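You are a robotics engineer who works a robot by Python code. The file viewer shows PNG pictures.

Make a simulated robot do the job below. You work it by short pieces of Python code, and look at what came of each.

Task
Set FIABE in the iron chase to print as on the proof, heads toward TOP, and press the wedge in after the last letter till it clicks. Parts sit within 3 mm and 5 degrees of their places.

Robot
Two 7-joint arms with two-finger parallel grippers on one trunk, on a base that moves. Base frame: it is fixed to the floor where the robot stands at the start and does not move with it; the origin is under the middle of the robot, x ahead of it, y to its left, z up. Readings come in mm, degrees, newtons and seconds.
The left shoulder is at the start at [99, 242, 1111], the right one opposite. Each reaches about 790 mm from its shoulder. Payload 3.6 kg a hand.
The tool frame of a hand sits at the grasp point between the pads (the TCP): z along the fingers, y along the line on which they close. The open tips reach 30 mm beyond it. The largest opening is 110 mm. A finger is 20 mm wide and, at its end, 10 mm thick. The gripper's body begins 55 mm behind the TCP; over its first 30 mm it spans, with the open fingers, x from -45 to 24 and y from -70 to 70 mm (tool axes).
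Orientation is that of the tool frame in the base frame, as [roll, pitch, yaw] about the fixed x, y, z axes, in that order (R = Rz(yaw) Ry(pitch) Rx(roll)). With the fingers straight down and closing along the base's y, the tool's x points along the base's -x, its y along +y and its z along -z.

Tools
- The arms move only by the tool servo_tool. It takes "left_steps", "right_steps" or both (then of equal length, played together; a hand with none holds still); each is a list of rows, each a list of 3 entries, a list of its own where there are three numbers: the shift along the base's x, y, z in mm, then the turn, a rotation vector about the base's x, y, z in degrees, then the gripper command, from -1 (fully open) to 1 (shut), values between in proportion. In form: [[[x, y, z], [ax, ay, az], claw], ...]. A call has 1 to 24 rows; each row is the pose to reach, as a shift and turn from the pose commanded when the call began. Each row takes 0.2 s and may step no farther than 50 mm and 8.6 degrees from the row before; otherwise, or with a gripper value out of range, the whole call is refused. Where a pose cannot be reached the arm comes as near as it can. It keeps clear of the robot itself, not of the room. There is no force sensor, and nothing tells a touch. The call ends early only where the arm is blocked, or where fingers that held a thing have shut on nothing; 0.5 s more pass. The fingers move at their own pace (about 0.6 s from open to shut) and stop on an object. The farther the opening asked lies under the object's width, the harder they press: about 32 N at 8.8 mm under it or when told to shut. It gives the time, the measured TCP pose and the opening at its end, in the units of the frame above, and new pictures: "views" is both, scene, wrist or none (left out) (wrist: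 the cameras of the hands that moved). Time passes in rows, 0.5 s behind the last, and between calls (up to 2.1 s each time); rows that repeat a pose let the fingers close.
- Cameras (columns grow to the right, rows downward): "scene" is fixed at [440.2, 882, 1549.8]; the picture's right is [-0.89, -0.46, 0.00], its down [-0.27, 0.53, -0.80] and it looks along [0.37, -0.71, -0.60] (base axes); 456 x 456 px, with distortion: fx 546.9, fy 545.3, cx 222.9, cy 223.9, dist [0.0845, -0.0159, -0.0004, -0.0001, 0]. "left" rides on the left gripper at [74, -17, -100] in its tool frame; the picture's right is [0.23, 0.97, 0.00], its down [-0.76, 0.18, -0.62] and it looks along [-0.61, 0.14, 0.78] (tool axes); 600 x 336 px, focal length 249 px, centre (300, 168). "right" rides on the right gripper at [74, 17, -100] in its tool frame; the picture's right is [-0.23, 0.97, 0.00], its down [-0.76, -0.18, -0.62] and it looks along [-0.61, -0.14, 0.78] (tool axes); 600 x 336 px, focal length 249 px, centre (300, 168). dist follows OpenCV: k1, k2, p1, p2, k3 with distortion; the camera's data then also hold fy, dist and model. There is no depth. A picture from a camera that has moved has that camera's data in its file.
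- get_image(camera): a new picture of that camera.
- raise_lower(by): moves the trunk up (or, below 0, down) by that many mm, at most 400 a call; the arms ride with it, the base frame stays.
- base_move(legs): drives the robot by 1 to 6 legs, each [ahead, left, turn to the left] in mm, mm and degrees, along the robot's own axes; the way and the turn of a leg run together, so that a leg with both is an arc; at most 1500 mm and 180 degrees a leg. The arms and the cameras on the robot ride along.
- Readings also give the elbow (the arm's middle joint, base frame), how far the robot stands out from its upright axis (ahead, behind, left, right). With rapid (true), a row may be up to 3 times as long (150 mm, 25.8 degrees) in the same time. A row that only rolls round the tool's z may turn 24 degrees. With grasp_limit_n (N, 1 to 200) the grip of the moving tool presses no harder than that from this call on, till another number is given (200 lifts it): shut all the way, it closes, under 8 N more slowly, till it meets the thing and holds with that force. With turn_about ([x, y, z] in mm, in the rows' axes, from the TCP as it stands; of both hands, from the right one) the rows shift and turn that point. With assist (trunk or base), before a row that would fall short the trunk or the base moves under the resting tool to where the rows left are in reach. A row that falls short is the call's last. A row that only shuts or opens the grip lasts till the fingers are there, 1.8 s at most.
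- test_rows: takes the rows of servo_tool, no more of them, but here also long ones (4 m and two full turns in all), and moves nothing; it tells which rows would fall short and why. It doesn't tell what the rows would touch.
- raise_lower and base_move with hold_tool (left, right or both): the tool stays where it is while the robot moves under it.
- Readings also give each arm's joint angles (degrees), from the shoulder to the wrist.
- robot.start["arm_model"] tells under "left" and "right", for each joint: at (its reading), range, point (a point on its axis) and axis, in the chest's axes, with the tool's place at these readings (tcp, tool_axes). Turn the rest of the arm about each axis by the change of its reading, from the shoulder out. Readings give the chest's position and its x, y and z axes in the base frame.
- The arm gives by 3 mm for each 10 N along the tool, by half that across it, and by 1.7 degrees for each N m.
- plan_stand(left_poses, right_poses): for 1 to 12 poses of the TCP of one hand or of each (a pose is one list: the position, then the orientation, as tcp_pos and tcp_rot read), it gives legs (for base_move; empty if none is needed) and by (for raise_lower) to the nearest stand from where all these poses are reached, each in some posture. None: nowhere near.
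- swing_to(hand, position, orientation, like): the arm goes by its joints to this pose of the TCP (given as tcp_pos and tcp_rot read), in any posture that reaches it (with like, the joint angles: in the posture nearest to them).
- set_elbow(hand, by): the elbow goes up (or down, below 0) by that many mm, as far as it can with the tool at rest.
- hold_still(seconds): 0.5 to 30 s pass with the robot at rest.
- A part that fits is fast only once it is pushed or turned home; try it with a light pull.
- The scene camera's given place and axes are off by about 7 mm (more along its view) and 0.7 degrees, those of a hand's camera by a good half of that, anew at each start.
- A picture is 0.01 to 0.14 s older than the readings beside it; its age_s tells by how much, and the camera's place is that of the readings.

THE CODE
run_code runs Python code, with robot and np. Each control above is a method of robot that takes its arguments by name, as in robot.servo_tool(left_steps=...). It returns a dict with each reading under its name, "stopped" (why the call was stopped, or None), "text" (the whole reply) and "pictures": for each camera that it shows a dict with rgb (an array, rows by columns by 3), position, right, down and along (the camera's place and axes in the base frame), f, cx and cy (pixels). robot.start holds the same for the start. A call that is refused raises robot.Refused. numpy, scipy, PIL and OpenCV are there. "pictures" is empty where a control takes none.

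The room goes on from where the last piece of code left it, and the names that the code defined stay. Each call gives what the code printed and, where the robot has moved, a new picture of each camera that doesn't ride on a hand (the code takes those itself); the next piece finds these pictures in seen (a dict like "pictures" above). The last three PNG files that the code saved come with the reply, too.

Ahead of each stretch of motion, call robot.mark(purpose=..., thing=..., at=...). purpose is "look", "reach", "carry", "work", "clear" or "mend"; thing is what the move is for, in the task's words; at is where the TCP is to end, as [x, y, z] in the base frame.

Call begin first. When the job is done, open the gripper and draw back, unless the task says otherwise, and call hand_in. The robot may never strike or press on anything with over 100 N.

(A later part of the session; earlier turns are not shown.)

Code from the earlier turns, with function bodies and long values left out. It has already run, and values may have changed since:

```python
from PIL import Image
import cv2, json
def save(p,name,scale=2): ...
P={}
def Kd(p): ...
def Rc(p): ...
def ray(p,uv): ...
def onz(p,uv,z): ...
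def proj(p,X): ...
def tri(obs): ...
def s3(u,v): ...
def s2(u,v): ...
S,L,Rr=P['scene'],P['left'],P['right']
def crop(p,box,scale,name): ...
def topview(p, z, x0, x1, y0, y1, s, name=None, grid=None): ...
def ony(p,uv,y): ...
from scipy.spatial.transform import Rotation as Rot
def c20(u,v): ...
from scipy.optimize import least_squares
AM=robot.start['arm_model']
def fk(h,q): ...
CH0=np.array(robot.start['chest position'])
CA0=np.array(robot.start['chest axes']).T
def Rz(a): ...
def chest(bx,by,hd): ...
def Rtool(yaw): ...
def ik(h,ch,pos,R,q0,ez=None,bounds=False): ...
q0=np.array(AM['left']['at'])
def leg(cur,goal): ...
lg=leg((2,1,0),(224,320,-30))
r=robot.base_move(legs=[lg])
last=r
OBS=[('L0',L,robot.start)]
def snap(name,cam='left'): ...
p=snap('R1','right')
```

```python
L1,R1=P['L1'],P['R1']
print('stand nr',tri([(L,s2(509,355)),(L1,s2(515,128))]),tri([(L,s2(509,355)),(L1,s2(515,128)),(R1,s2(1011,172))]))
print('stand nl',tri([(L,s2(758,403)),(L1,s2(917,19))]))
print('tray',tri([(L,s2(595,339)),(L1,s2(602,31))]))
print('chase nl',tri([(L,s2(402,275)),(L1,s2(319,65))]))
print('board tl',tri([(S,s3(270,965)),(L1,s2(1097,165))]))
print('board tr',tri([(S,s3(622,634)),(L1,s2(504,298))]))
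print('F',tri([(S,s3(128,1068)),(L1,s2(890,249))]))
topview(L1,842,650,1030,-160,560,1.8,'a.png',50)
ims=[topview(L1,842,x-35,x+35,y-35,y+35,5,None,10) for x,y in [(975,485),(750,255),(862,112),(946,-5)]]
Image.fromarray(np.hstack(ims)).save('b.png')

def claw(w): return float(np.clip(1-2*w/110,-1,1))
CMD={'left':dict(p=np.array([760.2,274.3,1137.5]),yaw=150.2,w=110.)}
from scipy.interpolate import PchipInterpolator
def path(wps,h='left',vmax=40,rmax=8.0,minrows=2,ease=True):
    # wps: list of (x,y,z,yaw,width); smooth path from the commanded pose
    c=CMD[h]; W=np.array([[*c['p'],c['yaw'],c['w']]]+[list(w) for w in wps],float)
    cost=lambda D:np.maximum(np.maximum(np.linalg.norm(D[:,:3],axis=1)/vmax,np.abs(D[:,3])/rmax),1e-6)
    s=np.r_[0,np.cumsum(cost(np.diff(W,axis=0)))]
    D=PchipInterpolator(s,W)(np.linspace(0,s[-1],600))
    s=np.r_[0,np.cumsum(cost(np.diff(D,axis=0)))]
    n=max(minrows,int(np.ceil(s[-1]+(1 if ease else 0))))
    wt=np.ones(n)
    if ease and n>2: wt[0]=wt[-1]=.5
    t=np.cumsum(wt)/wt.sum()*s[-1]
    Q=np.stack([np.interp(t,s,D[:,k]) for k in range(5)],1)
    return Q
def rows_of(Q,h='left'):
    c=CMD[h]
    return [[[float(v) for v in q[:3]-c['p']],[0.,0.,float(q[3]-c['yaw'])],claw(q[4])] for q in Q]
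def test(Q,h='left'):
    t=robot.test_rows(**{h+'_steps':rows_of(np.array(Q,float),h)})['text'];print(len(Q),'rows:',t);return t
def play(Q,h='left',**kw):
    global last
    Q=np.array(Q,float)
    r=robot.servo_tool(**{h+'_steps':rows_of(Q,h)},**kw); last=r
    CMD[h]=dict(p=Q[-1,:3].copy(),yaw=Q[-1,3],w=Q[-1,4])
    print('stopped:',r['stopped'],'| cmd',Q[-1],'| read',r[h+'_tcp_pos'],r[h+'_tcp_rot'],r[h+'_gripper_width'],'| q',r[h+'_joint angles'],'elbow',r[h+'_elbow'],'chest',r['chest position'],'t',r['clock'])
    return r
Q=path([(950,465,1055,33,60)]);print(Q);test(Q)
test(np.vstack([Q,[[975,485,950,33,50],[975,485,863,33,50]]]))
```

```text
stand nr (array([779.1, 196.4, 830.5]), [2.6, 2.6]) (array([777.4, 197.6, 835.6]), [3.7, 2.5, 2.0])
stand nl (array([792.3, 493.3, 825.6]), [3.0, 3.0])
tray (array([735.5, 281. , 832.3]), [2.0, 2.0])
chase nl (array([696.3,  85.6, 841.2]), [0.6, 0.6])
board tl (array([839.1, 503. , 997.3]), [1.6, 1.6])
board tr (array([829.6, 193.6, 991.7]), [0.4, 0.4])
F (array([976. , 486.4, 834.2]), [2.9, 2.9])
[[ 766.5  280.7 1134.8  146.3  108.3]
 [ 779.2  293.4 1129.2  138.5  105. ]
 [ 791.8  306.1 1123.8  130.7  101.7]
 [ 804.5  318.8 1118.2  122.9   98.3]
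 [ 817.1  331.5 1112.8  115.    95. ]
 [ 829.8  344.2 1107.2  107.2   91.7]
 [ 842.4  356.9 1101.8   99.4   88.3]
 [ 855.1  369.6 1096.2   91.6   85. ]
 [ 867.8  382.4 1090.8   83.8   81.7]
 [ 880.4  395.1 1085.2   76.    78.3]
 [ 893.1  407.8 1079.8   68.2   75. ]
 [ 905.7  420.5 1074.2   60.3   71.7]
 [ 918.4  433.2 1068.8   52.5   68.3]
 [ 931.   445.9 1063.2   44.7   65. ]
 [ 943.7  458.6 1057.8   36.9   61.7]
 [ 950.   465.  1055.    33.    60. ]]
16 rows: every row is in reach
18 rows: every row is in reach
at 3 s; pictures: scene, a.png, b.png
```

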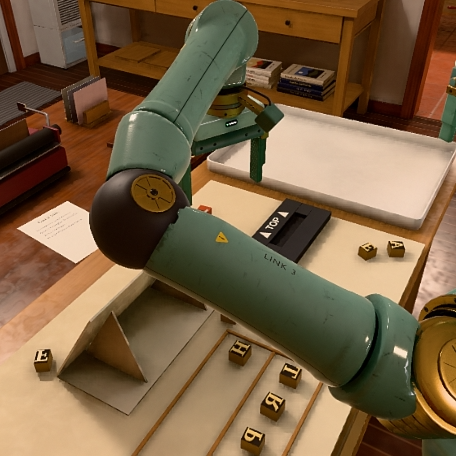

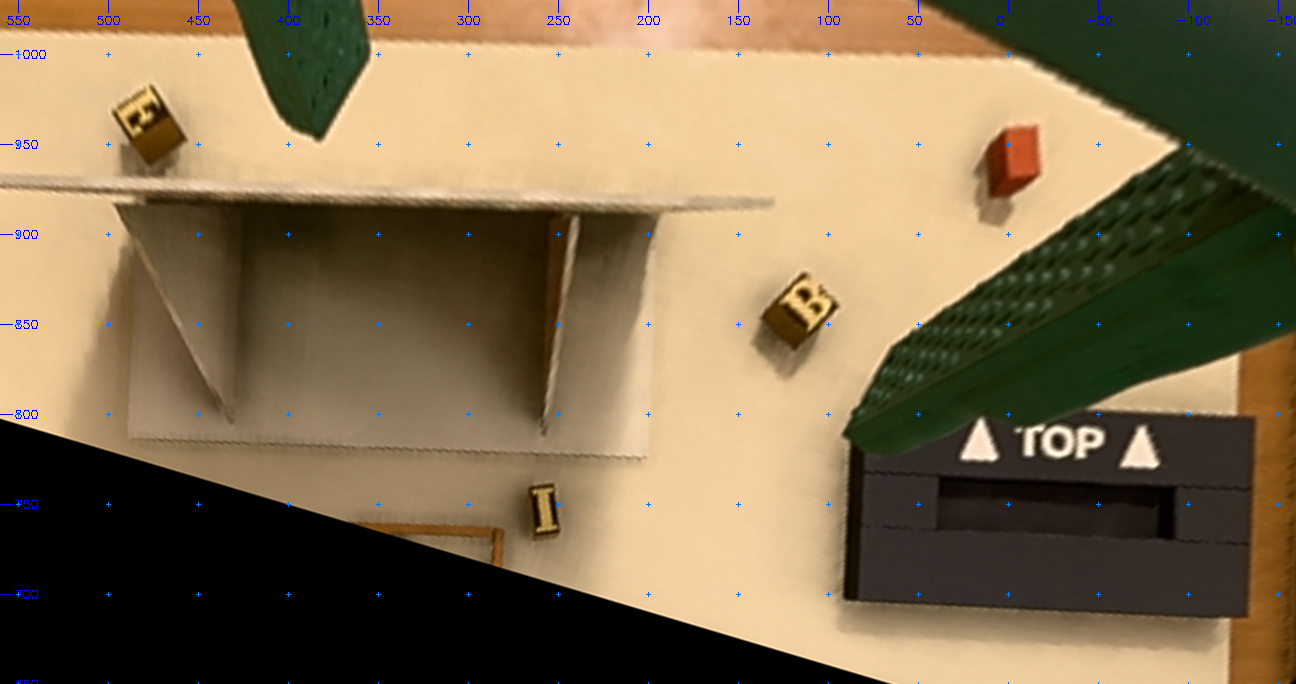

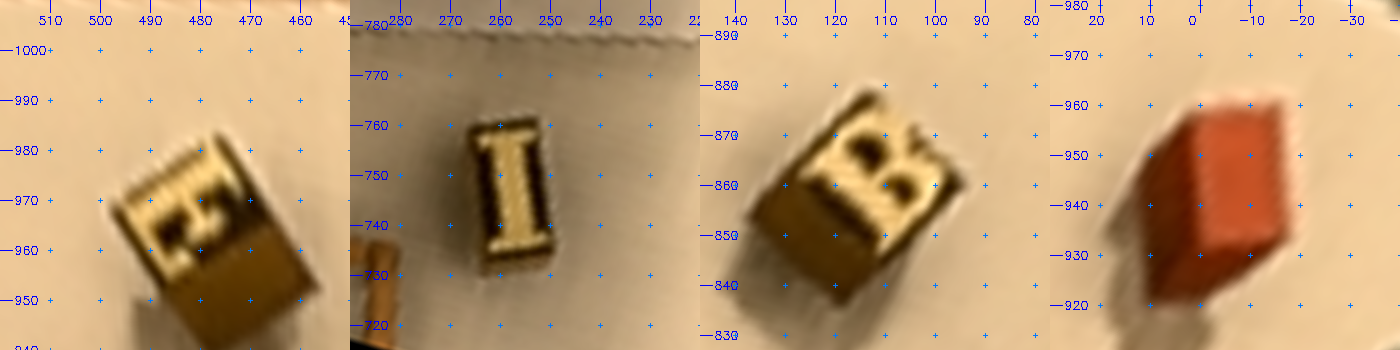

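```python
robot.mark(purpose='reach',thing='letter F',at=[972,485,864])
Q=path([(950,465,1055,33,110)]);play(Q)
p=snap('L2');print(p['position'])
```

```text
stopped: None | cmd [ 950.  465. 1055.   33.  110.] | read [949.7, 465.0, 1053.7] [-179.8, 0.1, 33.0] 110.1 | q [109.1, 56.7, -72.9, 63.6, 141.4, -146.0, -52.6] elbow [714.2, 600.9, 1137.5] chest [287.8, 280.9, 1116.1] t 6.4
[1001.1  518.7 1154.9]
at 6 s; pictures: scene, L2.png
```

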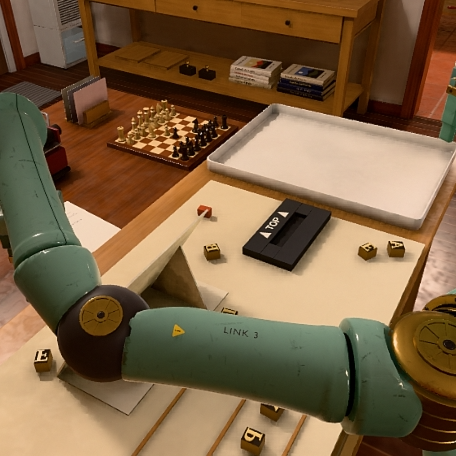

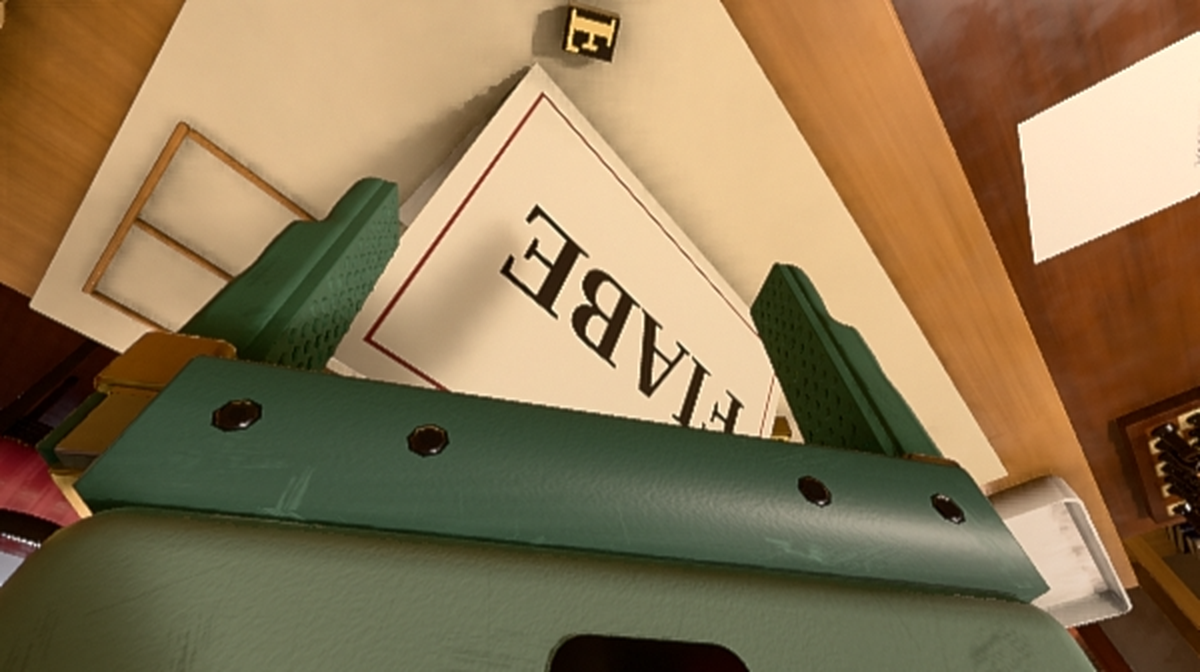

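```python
L2=P['L2']
def gcrop(p,u0,v0,w,h,s,name=None,pts=None,step=5,gain=1.0,gamma=1.0):
    a=p['rgb']
    if gain!=1 or gamma!=1: a=(np.clip((a/255.)*gain,0,1)**gamma*255).astype('u1')
    M=np.array([[s,0,-u0*s],[0,s,-v0*s]],float)
    im=cv2.warpAffine(a,M,(int(w*s),int(h*s)),flags=cv2.INTER_CUBIC)
    if pts is not None:
        for u,v in pts: cv2.drawMarker(im,(int(round((u-u0)*s)),int(round((v-v0)*s))),(0,255,255),0,9)
    if name: Image.fromarray(im).save(name)
    return im
Image.fromarray(np.hstack([gcrop(L2,270,0,50,50,12),gcrop(L1,420,100,50,50,12)])).save('a.png')
print(tri([(L2,s2(591,33)),(L1,s2(891,249))]), onz(L2,s2(591,33),842))
print(tri([(L2,s2(186,124)),(L,s2(982,266))]))
print(tri([(L2,s2(30,304)),(L,s2(1045,222))]))
```

```text
(array([970.7, 490.4, 833.5]), [4.5, 4.5]) [969.  494.7 842. ]
(array([623.6, 708.8, 696.6]), [29.4, 29.4])
(array([518.1, 662.5, 822.7]), [12.0, 12.0])
at 6 s; pictures: a.png
```

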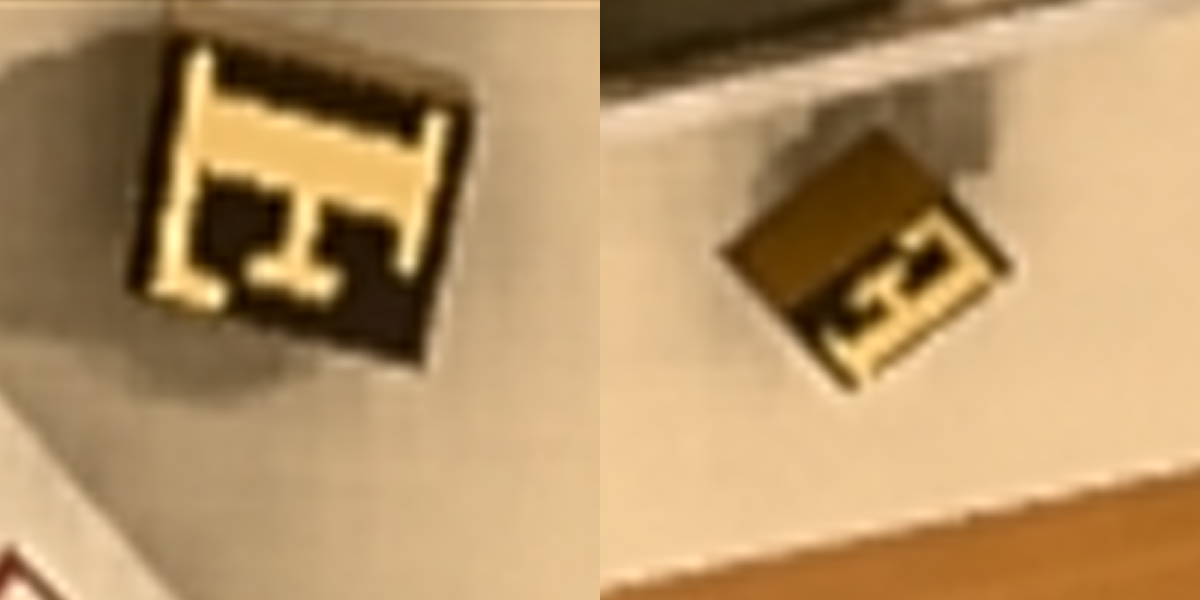

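```python
Q=path([(966,484,1010,33,80),(971,490,930,33,52)],vmax=35);test(Q);play(Q)
p=snap('L3');print(p['position']);L3=p
```

```text
5 rows: every row is in reach
stopped: None | cmd [971. 490. 930.  33.  52.] | read [969.6, 491.5, 930.9] [-180.0, -0.1, 33.0] 52.0 | q [88.4, 58.8, -62.9, 62.3, 119.4, -123.6, -73.5] elbow [709.7, 611.1, 1079.1] chest [287.8, 280.9, 1116.1] t 8.6
[1022.   544.3 1030.7]
at 9 s; pictures: scene, L3.png
```

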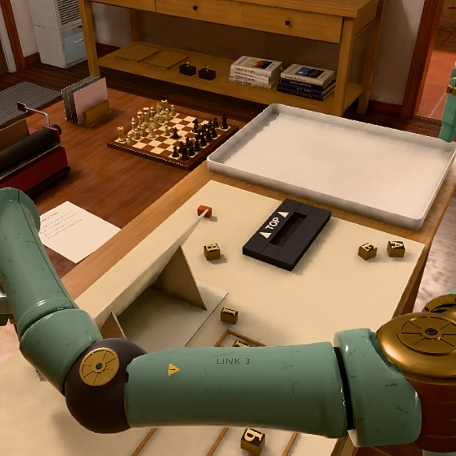

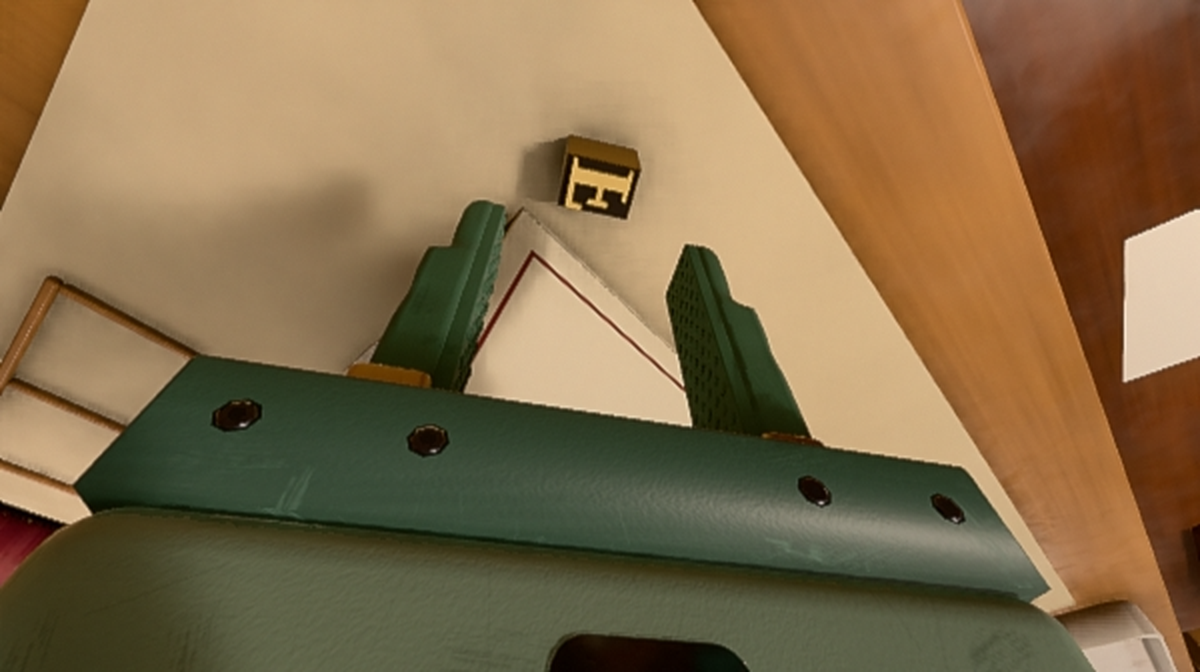

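```python
from scipy.ndimage import map_coordinates, gaussian_filter1d
P['L0']=L;P['R0']=Rr;P['S']=S
def lin(p): return (p['rgb']/255.)
def edgefit(p,a,b,rad=2.5,trim=.1,sign=0,n=None):
    a=np.array(a,float);b=np.array(b,float);Ln=np.linalg.norm(b-a);d=(b-a)/Ln;nn=np.array([-d[1],d[0]])
    im=lin(p);H,W=im.shape[:2]
    ts=np.linspace(trim,1-trim,n or max(4,int(Ln*(1-2*trim))));os_=np.arange(-rad-2,rad+2.01,.1);T=[];O=[]
    for t in ts:
        c=a+(b-a)*t;pts=c+os_[:,None]*nn
        if pts[:,0].min()<0 or pts[:,1].min()<0 or pts[:,0].max()>W-1 or pts[:,1].max()>H-1: continue
        pr=np.stack([map_coordinates(im[...,k],[pts[:,1],pts[:,0]],order=1) for k in range(3)],1)
        g=gaussian_filter1d(pr,6,axis=0,order=1,mode='nearest');m=np.linalg.norm(g,axis=1)
        if sign: m=m*(np.sign(g.sum(1))==sign)
        m[np.abs(os_)>rad]=0
        if m.max()<=0: continue
        T.append(t);O.append(os_[m.argmax()])
    T=np.array(T);O=np.array(O)
    if len(T)<3: return None
    s=least_squares(lambda c:c[0]+c[1]*(T-.5)-O,[np.median(O),0],loss='cauchy',f_scale=.25)
    f=lambda t:a+(b-a)*t+nn*(s.x[0]+s.x[1]*(t-.5))
    return np.array([f(T[0]),f(T[-1])]),float(np.median(np.abs(s.fun)))
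# nominal camera in the tool frame
def Rof(r,h): return Rot.from_euler('xyz',r[h+'_tcp_rot'],degrees=True).as_matrix()
for nm,yaw in [('L0',180.15),('L1',150.2),('L2',33),('L3',33)]:
    print(nm,np.array2string(Rc(P[nm])@Rtool(yaw),precision=4))
Image.fromarray(np.vstack([np.hstack([gcrop(L3,220,90,50,50,10,gamma=.7),gcrop(L3,320,110,50,50,10,gamma=.7),gcrop(L3,275,63,50,50,10)]),np.hstack([gcrop(L,165,80,50,50,10,gamma=.7),gcrop(L,365,120,50,50,10,gamma=.7),gcrop(L3,240,90,50,50,10)])])).save('a.png')
Rn=Rc(L3)@Rtool(33)
pn=dict(position=[74,-17,-100],right=Rn[0],down=Rn[1],along=Rn[2],f=248.9,cx=299.5,cy=167.5)
for w in [26,55]:
    print(w,proj(pn,[[10,-w,30],[-10,-w,30],[10,w,30],[-10,w,30]]))
```

```text
L0 [[ 0.2257  0.9742  0.0011]
 [-0.7624  0.1773 -0.6223]
 [-0.6065  0.1396  0.7828]]
L1 [[ 0.2288  0.9735 -0.0003]
 [-0.7617  0.1788 -0.6228]
 [-0.6062  0.1427  0.7824]]
L2 [[ 0.2272  0.9738  0.0044]
 [-0.7609  0.1803 -0.6234]
 [-0.6078  0.1383  0.7819]]
L3 [[ 0.2274  0.9738 -0.0016]
 [-0.7614  0.1768 -0.6237]
 [-0.6071  0.143   0.7817]]
26 [[257.4 106.8]
 [253.3 136.7]
 [345.5 125.5]
 [334.9 152.6]]
55 [[204.1  95.5]
 [204.3 127.2]
 [390.9 135.1]
 [377.1 160.8]]
at 9 s; pictures: a.png
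```

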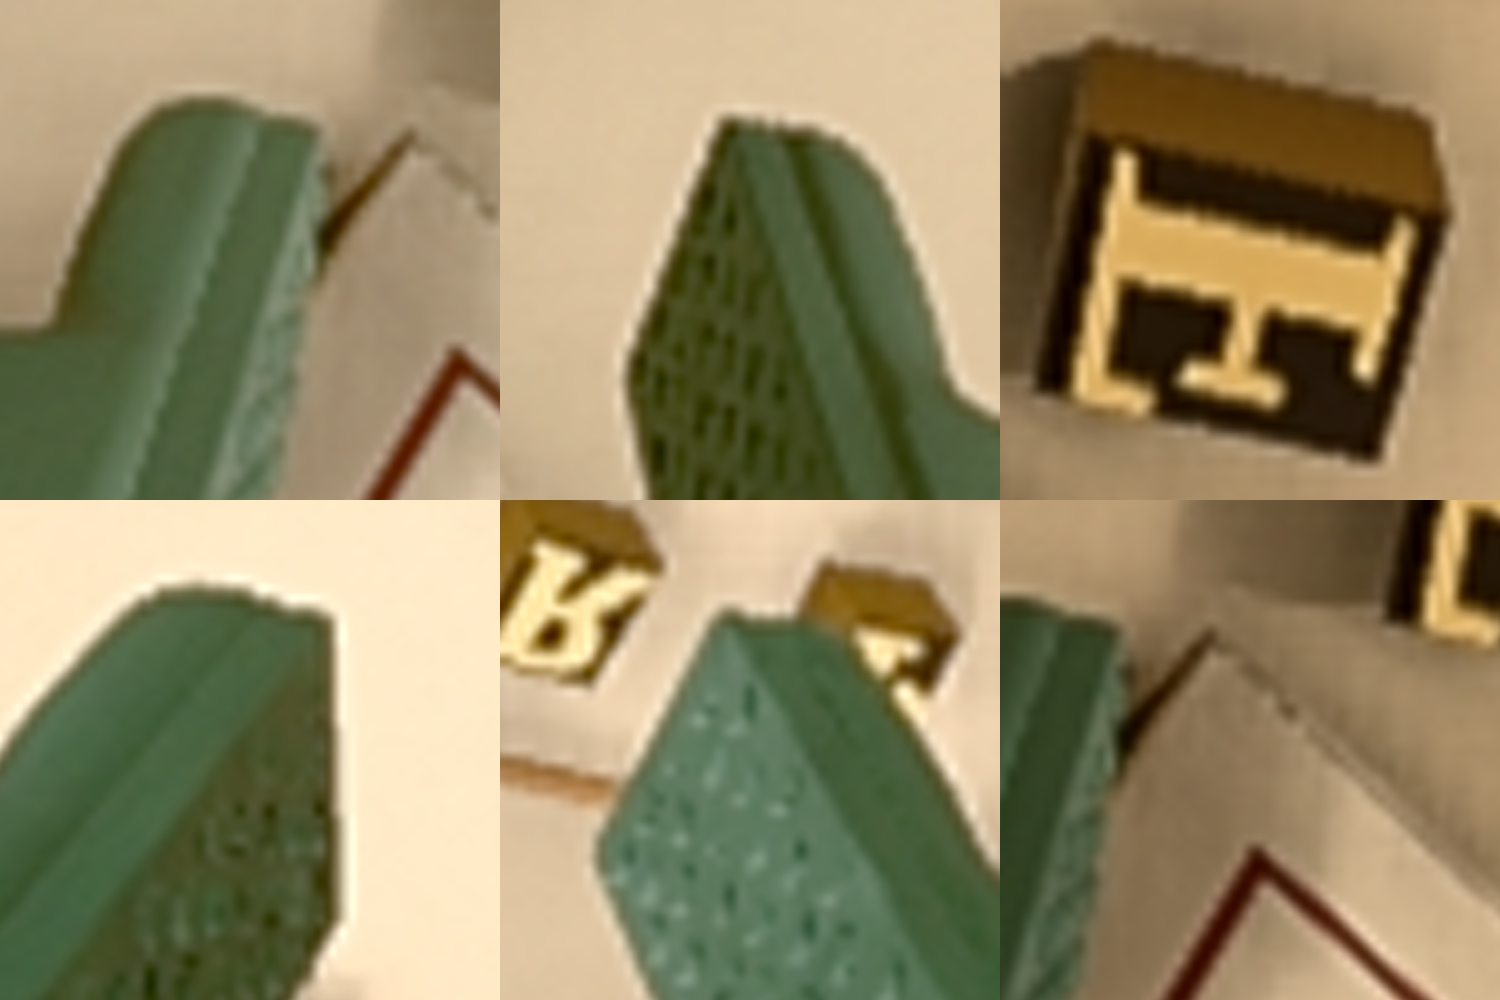

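```python
def ortho(R):
    u,s,vt=np.linalg.svd(R);return u@vt
RN={'left':ortho(np.array([[.2273,.9738,0],[-.7616,.1778,-.6231],[-.6068,.1416,.7821]])),'right':ortho(np.array([[-.2273,.9738,0],[-.7616,-.1778,-.6231],[-.6068,-.1416,.7821]]))}
TN={'left':np.array([73.6,-17.2,-100.]),'right':np.array([73.6,17.2,-100.])}
PAR={};PRI={}
def par(n,v,sig=None):
    PAR[n]=np.array(v,float)
    PRI[n]=(np.array(v,float),np.broadcast_to(np.array(sig if sig is not None else 100.,float),np.shape(v)).copy())
par('left',np.zeros(6),[3,3,3,.35,.35,.35]);par('right',np.zeros(6),[3,3,3,.35,.35,.35]);par('S',np.zeros(6),[8,8,8,.7,.7,.7])
VIEW={}
def addview(n,h,pos,yaw,sig=.7):
    VIEW[n]=h;par('v'+n,[*pos,0,0,yaw],[sig,sig,sig,.08,.08,.12])
def hand(n,A=None):
    A=A or PAR;v=A['v'+n];return v[:3],Rot.from_rotvec(np.radians([v[3],v[4],0])).as_matrix()@Rtool(v[5])
def cam(n,A=None):
    A=A or PAR
    if n.startswith('S'):
        e=A['S'];R=Rot.from_rotvec(np.radians(e[3:])).as_matrix()@Rc(S);q=dict(P[n]);q.update(position=S['position']+e[:3],right=R[0],down=R[1],along=R[2]);return q
    h=VIEW[n];e=A[h];t,Rh=hand(n,A)
    R=Rot.from_rotvec(np.radians(e[3:])).as_matrix()@RN[h]@Rh.T
    return dict(rgb=P[n]['rgb'],position=t+Rh@(TN[h]+e[:3]),right=R[0],down=R[1],along=R[2],f=248.9,cx=299.5,cy=167.5)
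addview('L0','left',[490.9,228.2,1138.2],180.1);addview('R0','right',[377.8,-164.3,1175.4],180.0)
addview('L1','left',[759.6,274.2,1137.6],150.2);addview('R1','right',[466.8,-8.8,1175.6],150.2)
addview('L2','left',[948.8,465,1054.9],33);addview('L3','left',[969.6,490.3,930.3],33)
PTS=[];LNS=[]
def und(n,uv):
    uv=np.atleast_2d(np.array(uv,float))
    if not n.startswith('S'): return uv
    K,d=Kd(S);return cv2.undistortPoints(uv[:,None],K,d,P=K)[:,0]
def pin(c,X):
    Xc=(np.atleast_2d(X)-c['position'])@np.array([c['right'],c['down'],c['along']]).T
    return np.stack([Xc[:,0]/Xc[:,2]*c['f']+c['cx'],Xc[:,1]/Xc[:,2]*c.get('fy',c['f'])+c['cy']],1)
def addpt(n,fn,uv,sig=.5,tag=''): PTS.append((n,fn,und(n,uv)[0],sig,tag))
def addln(n,fn,ab,sig=.3,tag=''): LNS.append((n,fn,und(n,ab),sig,tag))
def resid(A,keys):
    C={};out=[]
    for n,fn,uv,sig,tag in PTS:
        if n not in C:C[n]=cam(n,A)
        out.append((pin(C[n],fn(A))[0]-uv)/sig)
    for n,fn,ab,sig,tag in LNS:
        if n not in C:C[n]=cam(n,A)
        c=C[n];Xc=(fn(A)-c['position'])@np.array([c['right'],c['down'],c['along']]).T
        l=np.cross(Xc[0],Xc[1]);l=l/np.hypot(l[0],l[1])
        out.append((l[0]*(ab[:,0]-c['cx'])/c['f']+l[1]*(ab[:,1]-c['cy'])/c.get('fy',c['f'])+l[2])*c['f']/sig)
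    r=np.concatenate(out)
    r=np.sign(r)*np.sqrt(4*np.log1p(r*r/4))
    return np.concatenate([r]+[(A[k]-PRI[k][0])/PRI[k][1] for k in keys])
SD={}
def solve(keys=None,show=()):
    keys=keys or list(PAR);ix=np.cumsum([0]+[len(PAR[k]) for k in keys])
    def un(x):
        A=dict(PAR);A.update({k:x[ix[i]:ix[i+1]] for i,k in enumerate(keys)});return A
    s=least_squares(lambda x:resid(un(x),keys),np.concatenate([PAR[k] for k in keys]),x_scale='jac',max_nfev=25,ftol=1e-4)
    PAR.update(un(s.x));sd=np.sqrt(np.diag(np.linalg.inv(s.jac.T@s.jac)))
    SD.update({k:sd[ix[i]:ix[i+1]] for i,k in enumerate(keys)})
    print('rms',np.sqrt(np.mean(s.fun**2)).round(2))
    for k in show: print(k,np.array2string(PAR[k],precision=2),'+-',np.array2string(SD[k],precision=2))
    return s
par('zt',[820],15);par('mat',[765,250,-2.5,520,800])
def rect(v,sx,sy,z):
    a=np.radians(v[2]);c,s=np.cos(a),np.sin(a);x=sx*v[3]/2;y=sy*v[4]/2
    return np.array([v[0]+c*x-s*y,v[1]+s*x+c*y,z])
ED={'near':((-1,-1),(-1,1)),'far':((1,-1),(1,1)),'left':((-1,1),(1,1)),'right':((-1,-1),(1,-1))}
def mate(e): return lambda A:np.array([rect(A['mat'],*ED[e][0],A['zt'][0]),rect(A['mat'],*ED[e][1],A['zt'][0])])
for n,e,a,b in [('L0','near',(310,3),(1040,221)),('L0','right',(80,5),(140,220)),('L0','left',(1042,226),(900,385)),('L1','far',(430,383),(740,320)),('L1','far',(840,300),(1040,258)),('L1','left',(1046,250),(1132,5)),('L1','right',(3,52),(75,135)),('L2','left',(184,3),(33,300)),('L2','near',(35,308),(118,350)),('L2','far',(722,3),(1005,472)),('L3','left',(82,3),(3,205)),('L3','far',(694,3),(985,465)),('S','far',(630,545),(400,745)),('S','far',(400,745),(5,1090)),('S','right',(640,542),(850,603)),('S','right',(1000,648),(1190,705)),('S','near',(1270,738),(995,1360)),('R0','near',(680,184),(1195,92)),('R0','right',(675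,188),(695,400)),('R1','near',(533,174),(717,3)),('R1','right',(533,180),(735,392))]:
    f=s3 if n=='S' else s2
    ab,q=edgefit(P[n],f(*a),f(*b),trim=.03);addln(n,mate(e),ab,.3,'mat'+e);print(n,e,round(q,2),end='; ')
def free(name,obs,sig=.6):
    X,_=tri([(cam(n),(s3 if n=='S' else s2)(*uv)) for n,uv in obs]);par(name,X)
    for n,uv in obs: addpt(n,lambda A,name=name:A[name],(s3 if n=='S' else s2)(*uv),sig,name)
free('p1',[('L0',(509,355)),('L1',(515,128)),('R1',(1011,172)),('S',(686,878))])
free('p2',[('L0',(758,403)),('L1',(917,19)),('S',(385,1245))])
free('p3',[('L0',(595,339)),('L1',(602,31)),('S',(684,992)),('R0',(1073,318)),('R1',(1110,63))],1)
free('p4',[('L2',(543,93)),('L3',(532,252))])
free('p5',[('L2',(1018,125)),('L3',(1125,240)),('S',(228,790))])
free('p6',[('L2',(1034,263)),('L3',(1123,381))])
free('p7',[('L1',(631,388)),('S',(52,686))])
free('p8',[('L1',(1097,165)),('S',(270,965))],1)
free('p9',[('L1',(504,298)),('S',(622,634))],1)
par('pad',[10,30,0],[.5,.3,.3])
def padpt(n,sx,w):
    def f(A):
        t,R=hand(n,A);return t+R@np.array([sx*A['pad'][0],w+np.sign(w)*A['pad'][2],A['pad'][1]])
    return f
for n,sx,w,uv in [('L3',1,-26,(252.2,102.5)),('L3',1,26,(342.3,121.4)),('L3',-1,26,(332.4,147.8)),('L0',1,-55,(198.5,91.4)),('L0',-1,-55,(199.1,121.7)),('L0',1,55,(387.1,130.4)),('L0',-1,55,(374.3,155.6))]:
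    addpt(n,padpt(n,sx,w),uv,.35,'pad')
for n,sx,w,uv in [('R0',1,-55,s2(403,273)),('R0',-1,-55,s2(430,320)),('R0',1,55,s2(777,191))]: addpt(n,padpt(n,sx,w),uv,.7,'pad')
par('blk',[28,24],3);par('F',[971,490,123,21],10)
def bc(name,sx,sy,top):
    return lambda A:rect([*A[name][:3],A['blk'][0],A[name][3]],sx,sy,A['zt'][0]+top*A['blk'][1])
for n,c,uv in [('L3',(1,-1,1),(282.6,75.8)),('L3',(-1,-1,1),(320.2,84.2)),('L3',(-1,1,1),(313,109.5)),('L3',(1,1,1),(278.3,102.2)),('L3',(1,-1,0),(284.3,66.8)),('L3',(-1,-1,0),(318,74.3)),
    ('L2',(1,1,1),(280.5,24.9)),('L2',(-1,1,1),(305.5,30.9)),('L2',(-1,-1,1),(309.8,8.6)),('L2',(1,-1,1),(283.6,2.4)),
    ('L1',(1,-1,1),(454.9,122.6)),('L1',(-1,-1,1),(441,133)),('L1',(-1,1,0),(429.7,120.7)),('L1',(1,1,0),(443,110.4))]:
    addpt(n,bc('F',*c),uv,.4,'F')
s=solve(show=['left','right','S','zt','mat','pad','blk','F','vL0','vL1','vL2','vL3','p8','p9'])
```

```text
L0 near 0.08; L0 right 0.07; L0 left 0.04; L1 far 0.11; L1 far 0.09; L1 left 0.09; L1 right 0.04; L2 left 0.06; L2 near 0.04; L2 far 0.07; L3 left 0.07; L3 far 0.06; S far 0.06; S far 0.06; S right 0.09; S right 0.07; S near 0.13; R0 near 0.1; R0 right 0.25; R1 near 0.15; R1 right 0.15; rms 0.57
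left [-1.39  0.61 -1.2   0.26 -0.88 -0.42] +- [0.4  0.23 0.6  0.1  0.07 0.08]
right [-1.24  3.72 -0.54 -0.22  0.15  0.06] +- [0.61 0.56 0.77 0.17 0.15 0.12]
S [ 2.84 -6.83 -5.71 -0.28  0.26  0.12] +- [2.13 3.11 2.3  0.12 0.13 0.1 ]
zt [829.35] +- [0.89]
mat [765.86 261.58  -2.14 518.83 778.44] +- [0.44 0.51 0.08 0.88 1.27]
pad [ 9.53 30.01  0.44] +- [0.1  0.3  0.18]
blk [27.62 21.61] +- [0.23 0.59]
F [972.08 488.37 123.94  20.65] +- [0.5  0.52 0.37 0.26]
vL0 [ 491.24  228.29 1138.1     0.03   -0.01  180.06] +- [0.6  0.62 0.49 0.07 0.07 0.07]
vL1 [ 759.38  274.38 1137.62    0.06    0.    150.24] +- [0.58 0.57 0.46 0.06 0.07 0.08]
vL2 [ 948.82  464.85 1054.74    0.01    0.05   33.  ] +- [0.51 0.51 0.52 0.07 0.07 0.07]
vL3 [969.84 490.29 930.52   0.    -0.02  33.08] +- [0.5  0.51 0.49 0.07 0.07 0.07]
p8 [ 838.89  503.73 1006.3 ] +- [1.34 1.46 1.79]
p9 [ 829.37  201.35 1001.87] +- [2.59 2.36 3.92]
at 9 s; pictures: none, as the robot has not moved
```

```python
gcrop(L1,30,25,170,115,8,'a.png',gamma=.55)
gcrop(S,236,192,104,84,12,'b.png',gamma=.5)
```

```text
at 9 s; pictures: a.png, b.png
```

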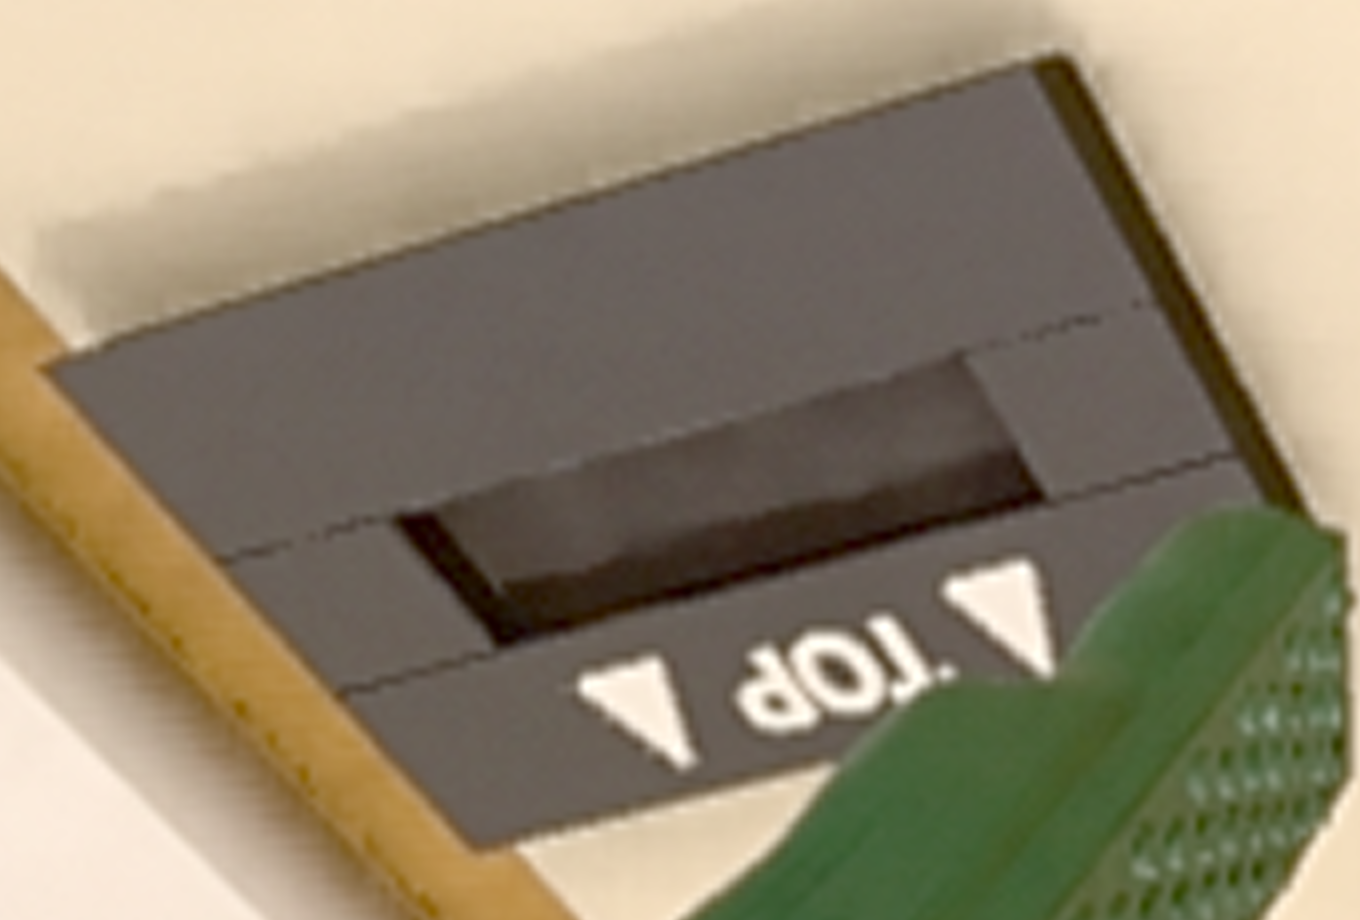

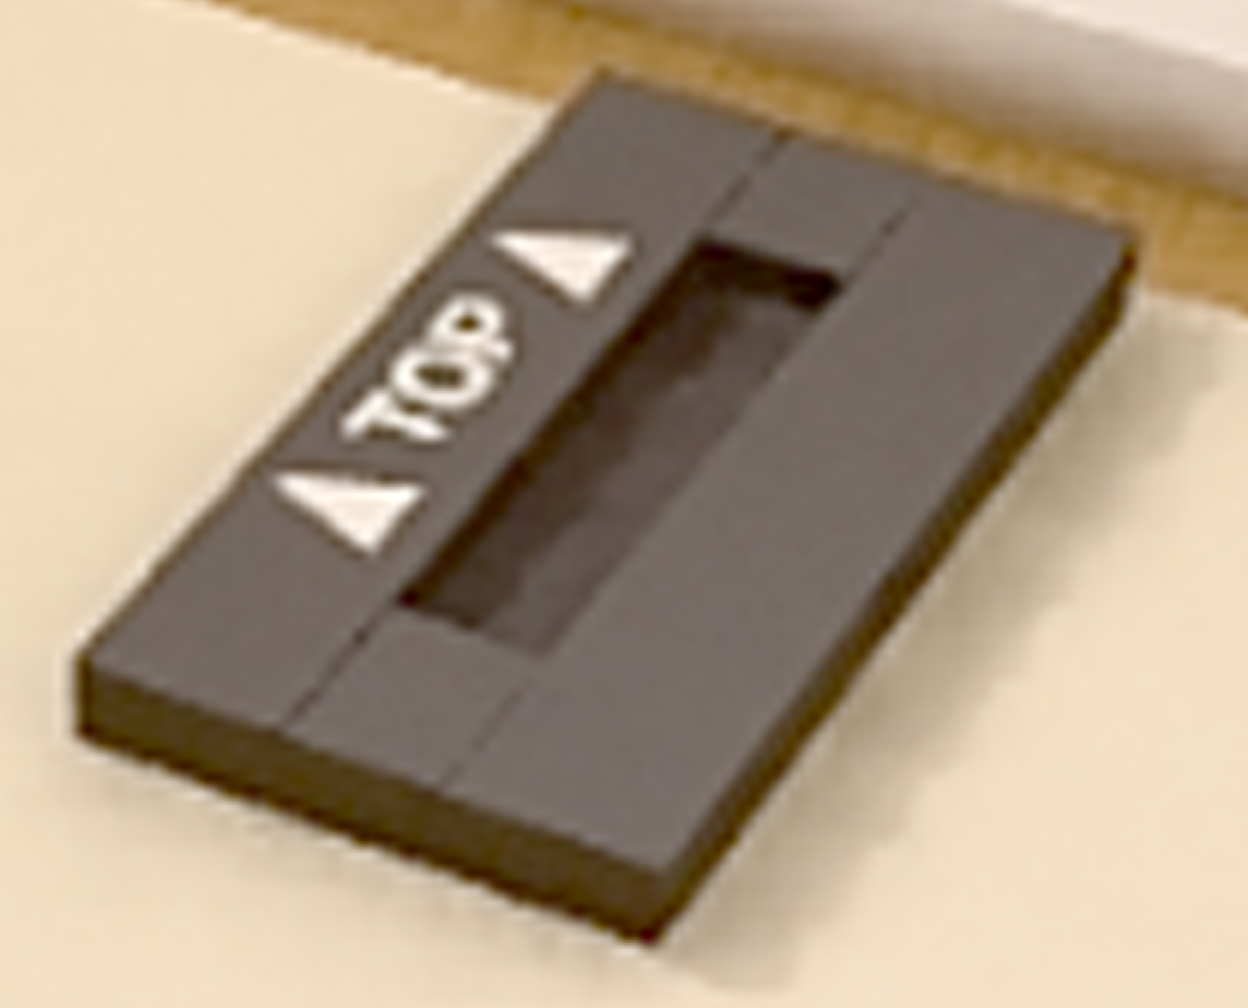

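```python
par('ch',[747,-20,-2.1,110,210,15],15)   # x,y,yaw,depth,length,height
par('slot',[0,0,29,130,11],[1,1,3,10,5])  # offset x,y,width,length,depth
def cc(sx,sy,top): return lambda A:rect(A['ch'],sx,sy,A['zt'][0]+top*A['ch'][5])
def slotv(A):
    c=A['ch'];s=A['slot'];o=Rz(c[2])@[s[0],s[1],0];return [c[0]+o[0],c[1]+o[1],c[2],s[2],s[3]]
def sc(sx,sy,top): return lambda A:rect(slotv(A),sx,sy,A['zt'][0]+A['ch'][5]-(1-top)*A['slot'][4])
f1=lambda u,v:(30+u/8,25+v/8);f2=lambda u,v:(236+u/12,192+v/12)
for fn,uv in [(cc(-1,-1,1),(38,371)),(cc(-1,1,1),(1030,62)),(cc(-1,1,0),(1068,48)),(cc(1,-1,1),(476,854)),(sc(-1,-1,1),(393,516)),(sc(-1,1,1),(962,349)),(sc(1,1,1),(1047,503)),(sc(1,-1,1),(502,649)),(sc(1,-1,0),(503,590))]: addpt('L1',fn,f1(*uv),.4,'ch')
for fn,uv in [(cc(1,-1,1),(600,64)),(cc(-1,-1,1),(1138,232)),(cc(-1,1,1),(664,873)),(cc(1,1,1),(76,655)),(cc(1,1,0),(78,735)),(cc(-1,1,0),(652,948)),(sc(1,-1,1),(700,236)),(sc(-1,-1,1),(845,280)),(sc(1,1,1),(395,603)),(sc(-1,1,1),(546,657))]: addpt('S',fn,f2(*uv),.4,'ch')
addpt('L0',cc(-1,1,1),s2(402,288),1.5,'ch')
s=solve(show=['left','zt','mat','ch','slot','blk','F','vL3'])
# forearm clearance
ch=(np.array(last['chest position']),np.array(last['chest axes']).T);qn=np.array(last['left_joint angles'])
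for ez in [1030,1050,1070,1100]:
    q,e,el=ik('left',ch,np.array([972,488,871.]),Rtool(34),qn,ez)
    w=ch[1]@fk('left',q)[2][5]+ch[0];seg=el+np.linspace(0,1,100)[:,None]*(w-el)
    print(ez,el,w,np.linalg.norm(seg-PAR['p8'],axis=1).min().round(1))
pS=seen['scene'];P['S3']=pS
q=qn;pts=(ch[1]@fk('left',q)[2].T).T+ch[0];seg=pts[3]+np.linspace(0,1,6)[:,None]*(pts[5]-pts[3])
print(seg,((seg-cam('S')['position'])@cam('S')['along']))
gcrop(pS,0,170,220,286,4,'a.png',pts=proj(cam('S'),seg))
```

```text
rms 0.64
left [-1.4   0.61 -1.2   0.26 -0.88 -0.41] +- [0.4  0.23 0.6  0.1  0.07 0.08]
zt [829.47] +- [0.89]
mat [765.68 261.64  -2.12 519.18 778.15] +- [0.42 0.5  0.08 0.86 1.25]
ch [754.   -14.27  -2.44 109.02 210.17  17.27] +- [0.73 0.95 0.14 0.57 1.04 0.81]
slot [  0.09   0.4   29.05 127.31   1.32] +- [0.35 0.44 0.5  0.75 1.3 ]
blk [27.6  21.63] +- [0.23 0.59]
F [972.05 488.38 123.96  20.64] +- [0.49 0.52 0.37 0.26]
vL3 [969.79 490.27 930.57   0.    -0.02  33.08] +- [0.5  0.51 0.49 0.07 0.07 0.07]
1030 [ 704.7  594.8 1030. ] [ 972.  488. 1061.] 53.4
1050 [ 706.4  602.8 1050. ] [ 972.  488. 1061.] 63.0
1070 [ 708.2  607.  1070. ] [ 972.  488. 1061.] 71.3
1100 [ 711.   607.2 1099.9] [ 972.  488. 1061.] 82.5
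[[ 707.7  611.  1079.7]
 [ 759.8  587.  1087.9]
 [ 811.8  563.  1096.1]
 [ 863.9  539.  1104.4]
 [ 915.9  515.  1112.6]
 [ 968.   491.  1120.8]] [564.5 596.2 628.  659.8 691.6 723.3]
at 9 s; pictures: a.png
```

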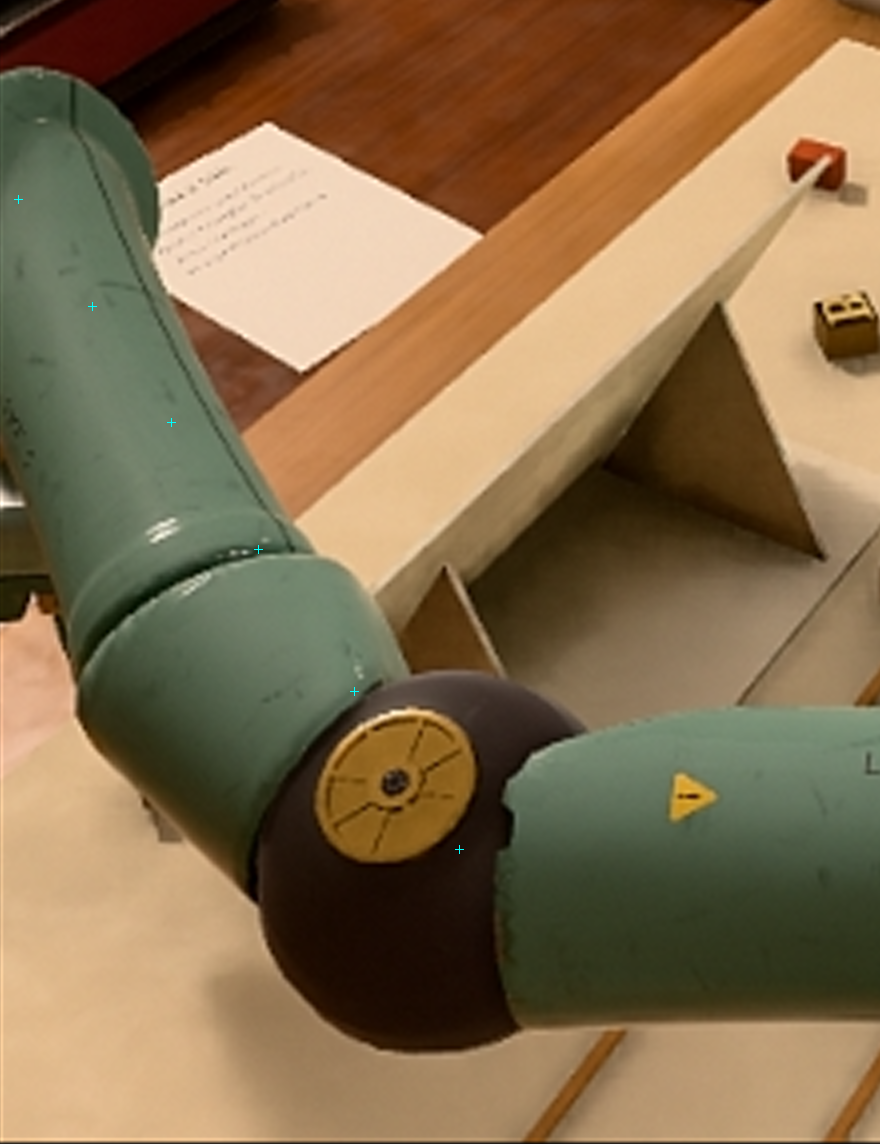

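```python
i=[k for k,p in enumerate(PTS) if p[0]=='L1' and p[4]=='ch'][-1];PTS.pop(i)
def se(a,b): return lambda A:np.array([a(A),b(A)])
addln('L1',se(sc(-1,-1,0),sc(1,-1,0)),[f1(436,505),f1(503,590)],.4,'floor')
addln('S',se(sc(-1,-1,0),sc(1,-1,0)),[f2(725,290),f2(810,315)],.5,'floor')
s=solve(show=['zt','ch','slot','blk','F'])
```

```text
rms 0.58
zt [829.47] +- [0.89]
ch [753.99 -14.22  -2.43 109.01 210.15  17.34] +- [0.73 0.94 0.14 0.57 1.04 0.81]
slot [  0.12   0.47  29.18 127.14  10.49] +- [0.35 0.44 0.49 0.74 0.71]
blk [27.6  21.63] +- [0.23 0.59]
F [972.05 488.38 123.96  20.64] +- [0.49 0.52 0.37 0.26]
at 9 s; pictures: none, as the robot has not moved
```

```python
g=[973.3,488.1,872.4,33.9]
Q=np.vstack([path([(*g,44)],vmax=25),[[*g,0]]]);print(Q);test(Q);play(Q)
p=snap('L4');print(p['position'])
```

```text
[[971.4 489.7 920.4  33.1  50.7]
 [972.1 489.1 901.2  33.5  48. ]
 [972.9 488.4 882.   33.8  45.3]
 [973.3 488.1 872.4  33.9  44. ]
 [973.3 488.1 872.4  33.9   0. ]]
5 rows: every row is in reach
stopped: None | cmd [973.3 488.1 872.4  33.9   0. ] | read [972.5, 486.7, 871.5] [-179.8, 0.1, 34.1] 27.1 | q [81.6, 57.0, -61.8, 59.8, 112.8, -114.2, -78.8] elbow [708.9, 604.1, 1055.8] chest [288.0, 280.8, 1116.0] t 10.4
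[1023.8  542.8  972.5]
at 10 s; pictures: scene, L4.png
```

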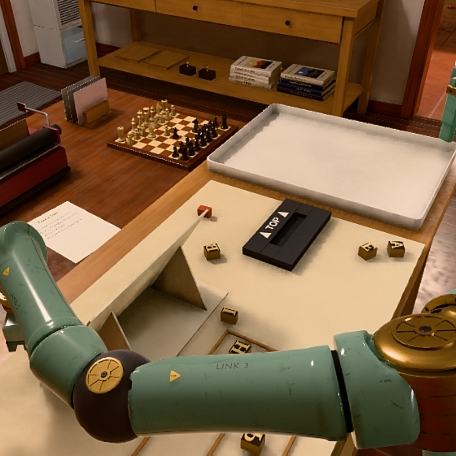

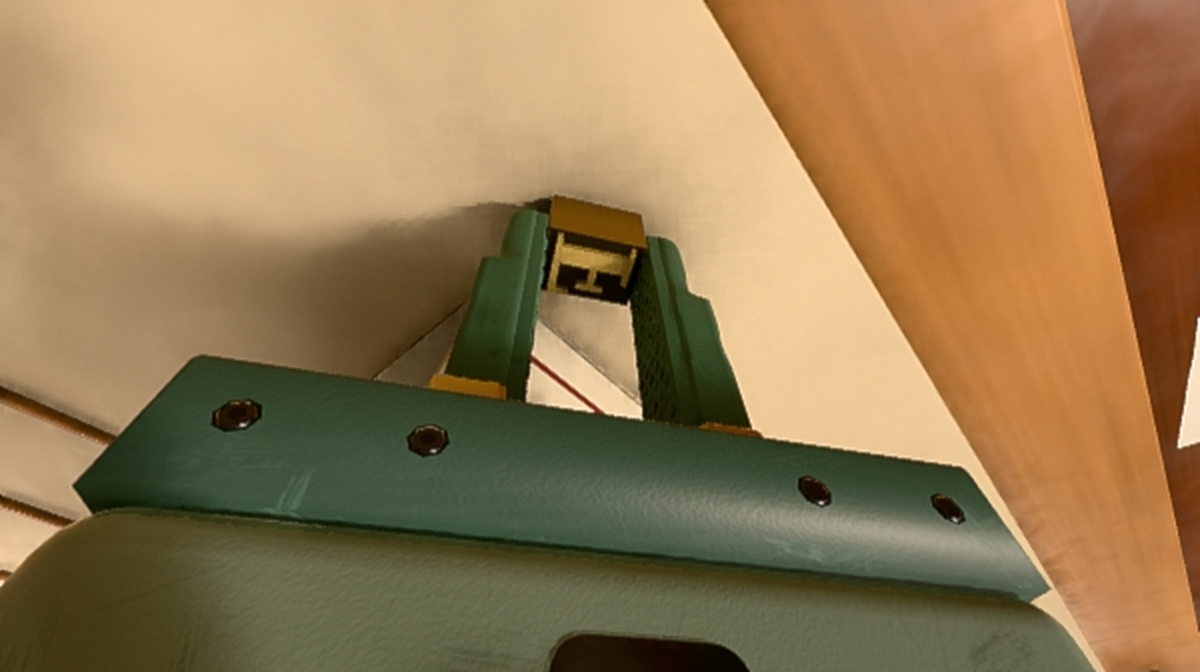

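```python
Q=path([(972,487,935,33,0),(962,478,1040,10,0),(900,405,1103,-22,0),(825,305,1100,-56,0),(750,210,1045,-92.4,0)],vmax=42,rmax=8.2);print(Q)
test(Q)
test(np.vstack([Q,[[750,210,960,-92.4,0],[750,210,878,-92.4,0],[750,210,878,-100,0],[750,210,878,-110,0]]]))
L4=P['L4'];gcrop(L4,260,88,75,75,12,'a.png',gamma=.7)
```

```text
[[ 973.1  488.   892.4   33.8    0. ]
 [ 972.1  487.1  932.4   33.1    0. ]
 [ 970.1  485.4  972.3   28.6    0. ]
 [ 967.3  482.9 1005.5   20.8    0. ]
 [ 963.8  479.7 1031.2   13.     0. ]
 [ 957.1  472.9 1053.5    5.2    0. ]
 [ 943.8  457.7 1074.6   -2.6    0. ]
 [ 926.4  437.2 1091.7  -10.4    0. ]
 [ 908.2  415.1 1101.7  -18.2    0. ]
 [ 891.5  394.3 1103.   -26.     0. ]
 [ 874.4  371.6 1102.6  -33.8    0. ]
 [ 856.8  347.7 1101.9  -41.6    0. ]
 [ 839.3  323.9 1101.   -49.4    0. ]
 [ 822.3  301.5 1099.7  -57.3    0. ]
 [ 805.8  280.2 1094.4  -65.1    0. ]
 [ 789.6  259.5 1084.1  -72.9    0. ]
 [ 773.5  239.2 1070.1  -80.7    0. ]
 [ 757.8  219.6 1053.7  -88.5    0. ]
 [ 750.   210.  1045.   -92.4    0. ]]
19 rows: every row is in reach
23 rows: every row is in reach
at 10 s; pictures: scene, a.png
```

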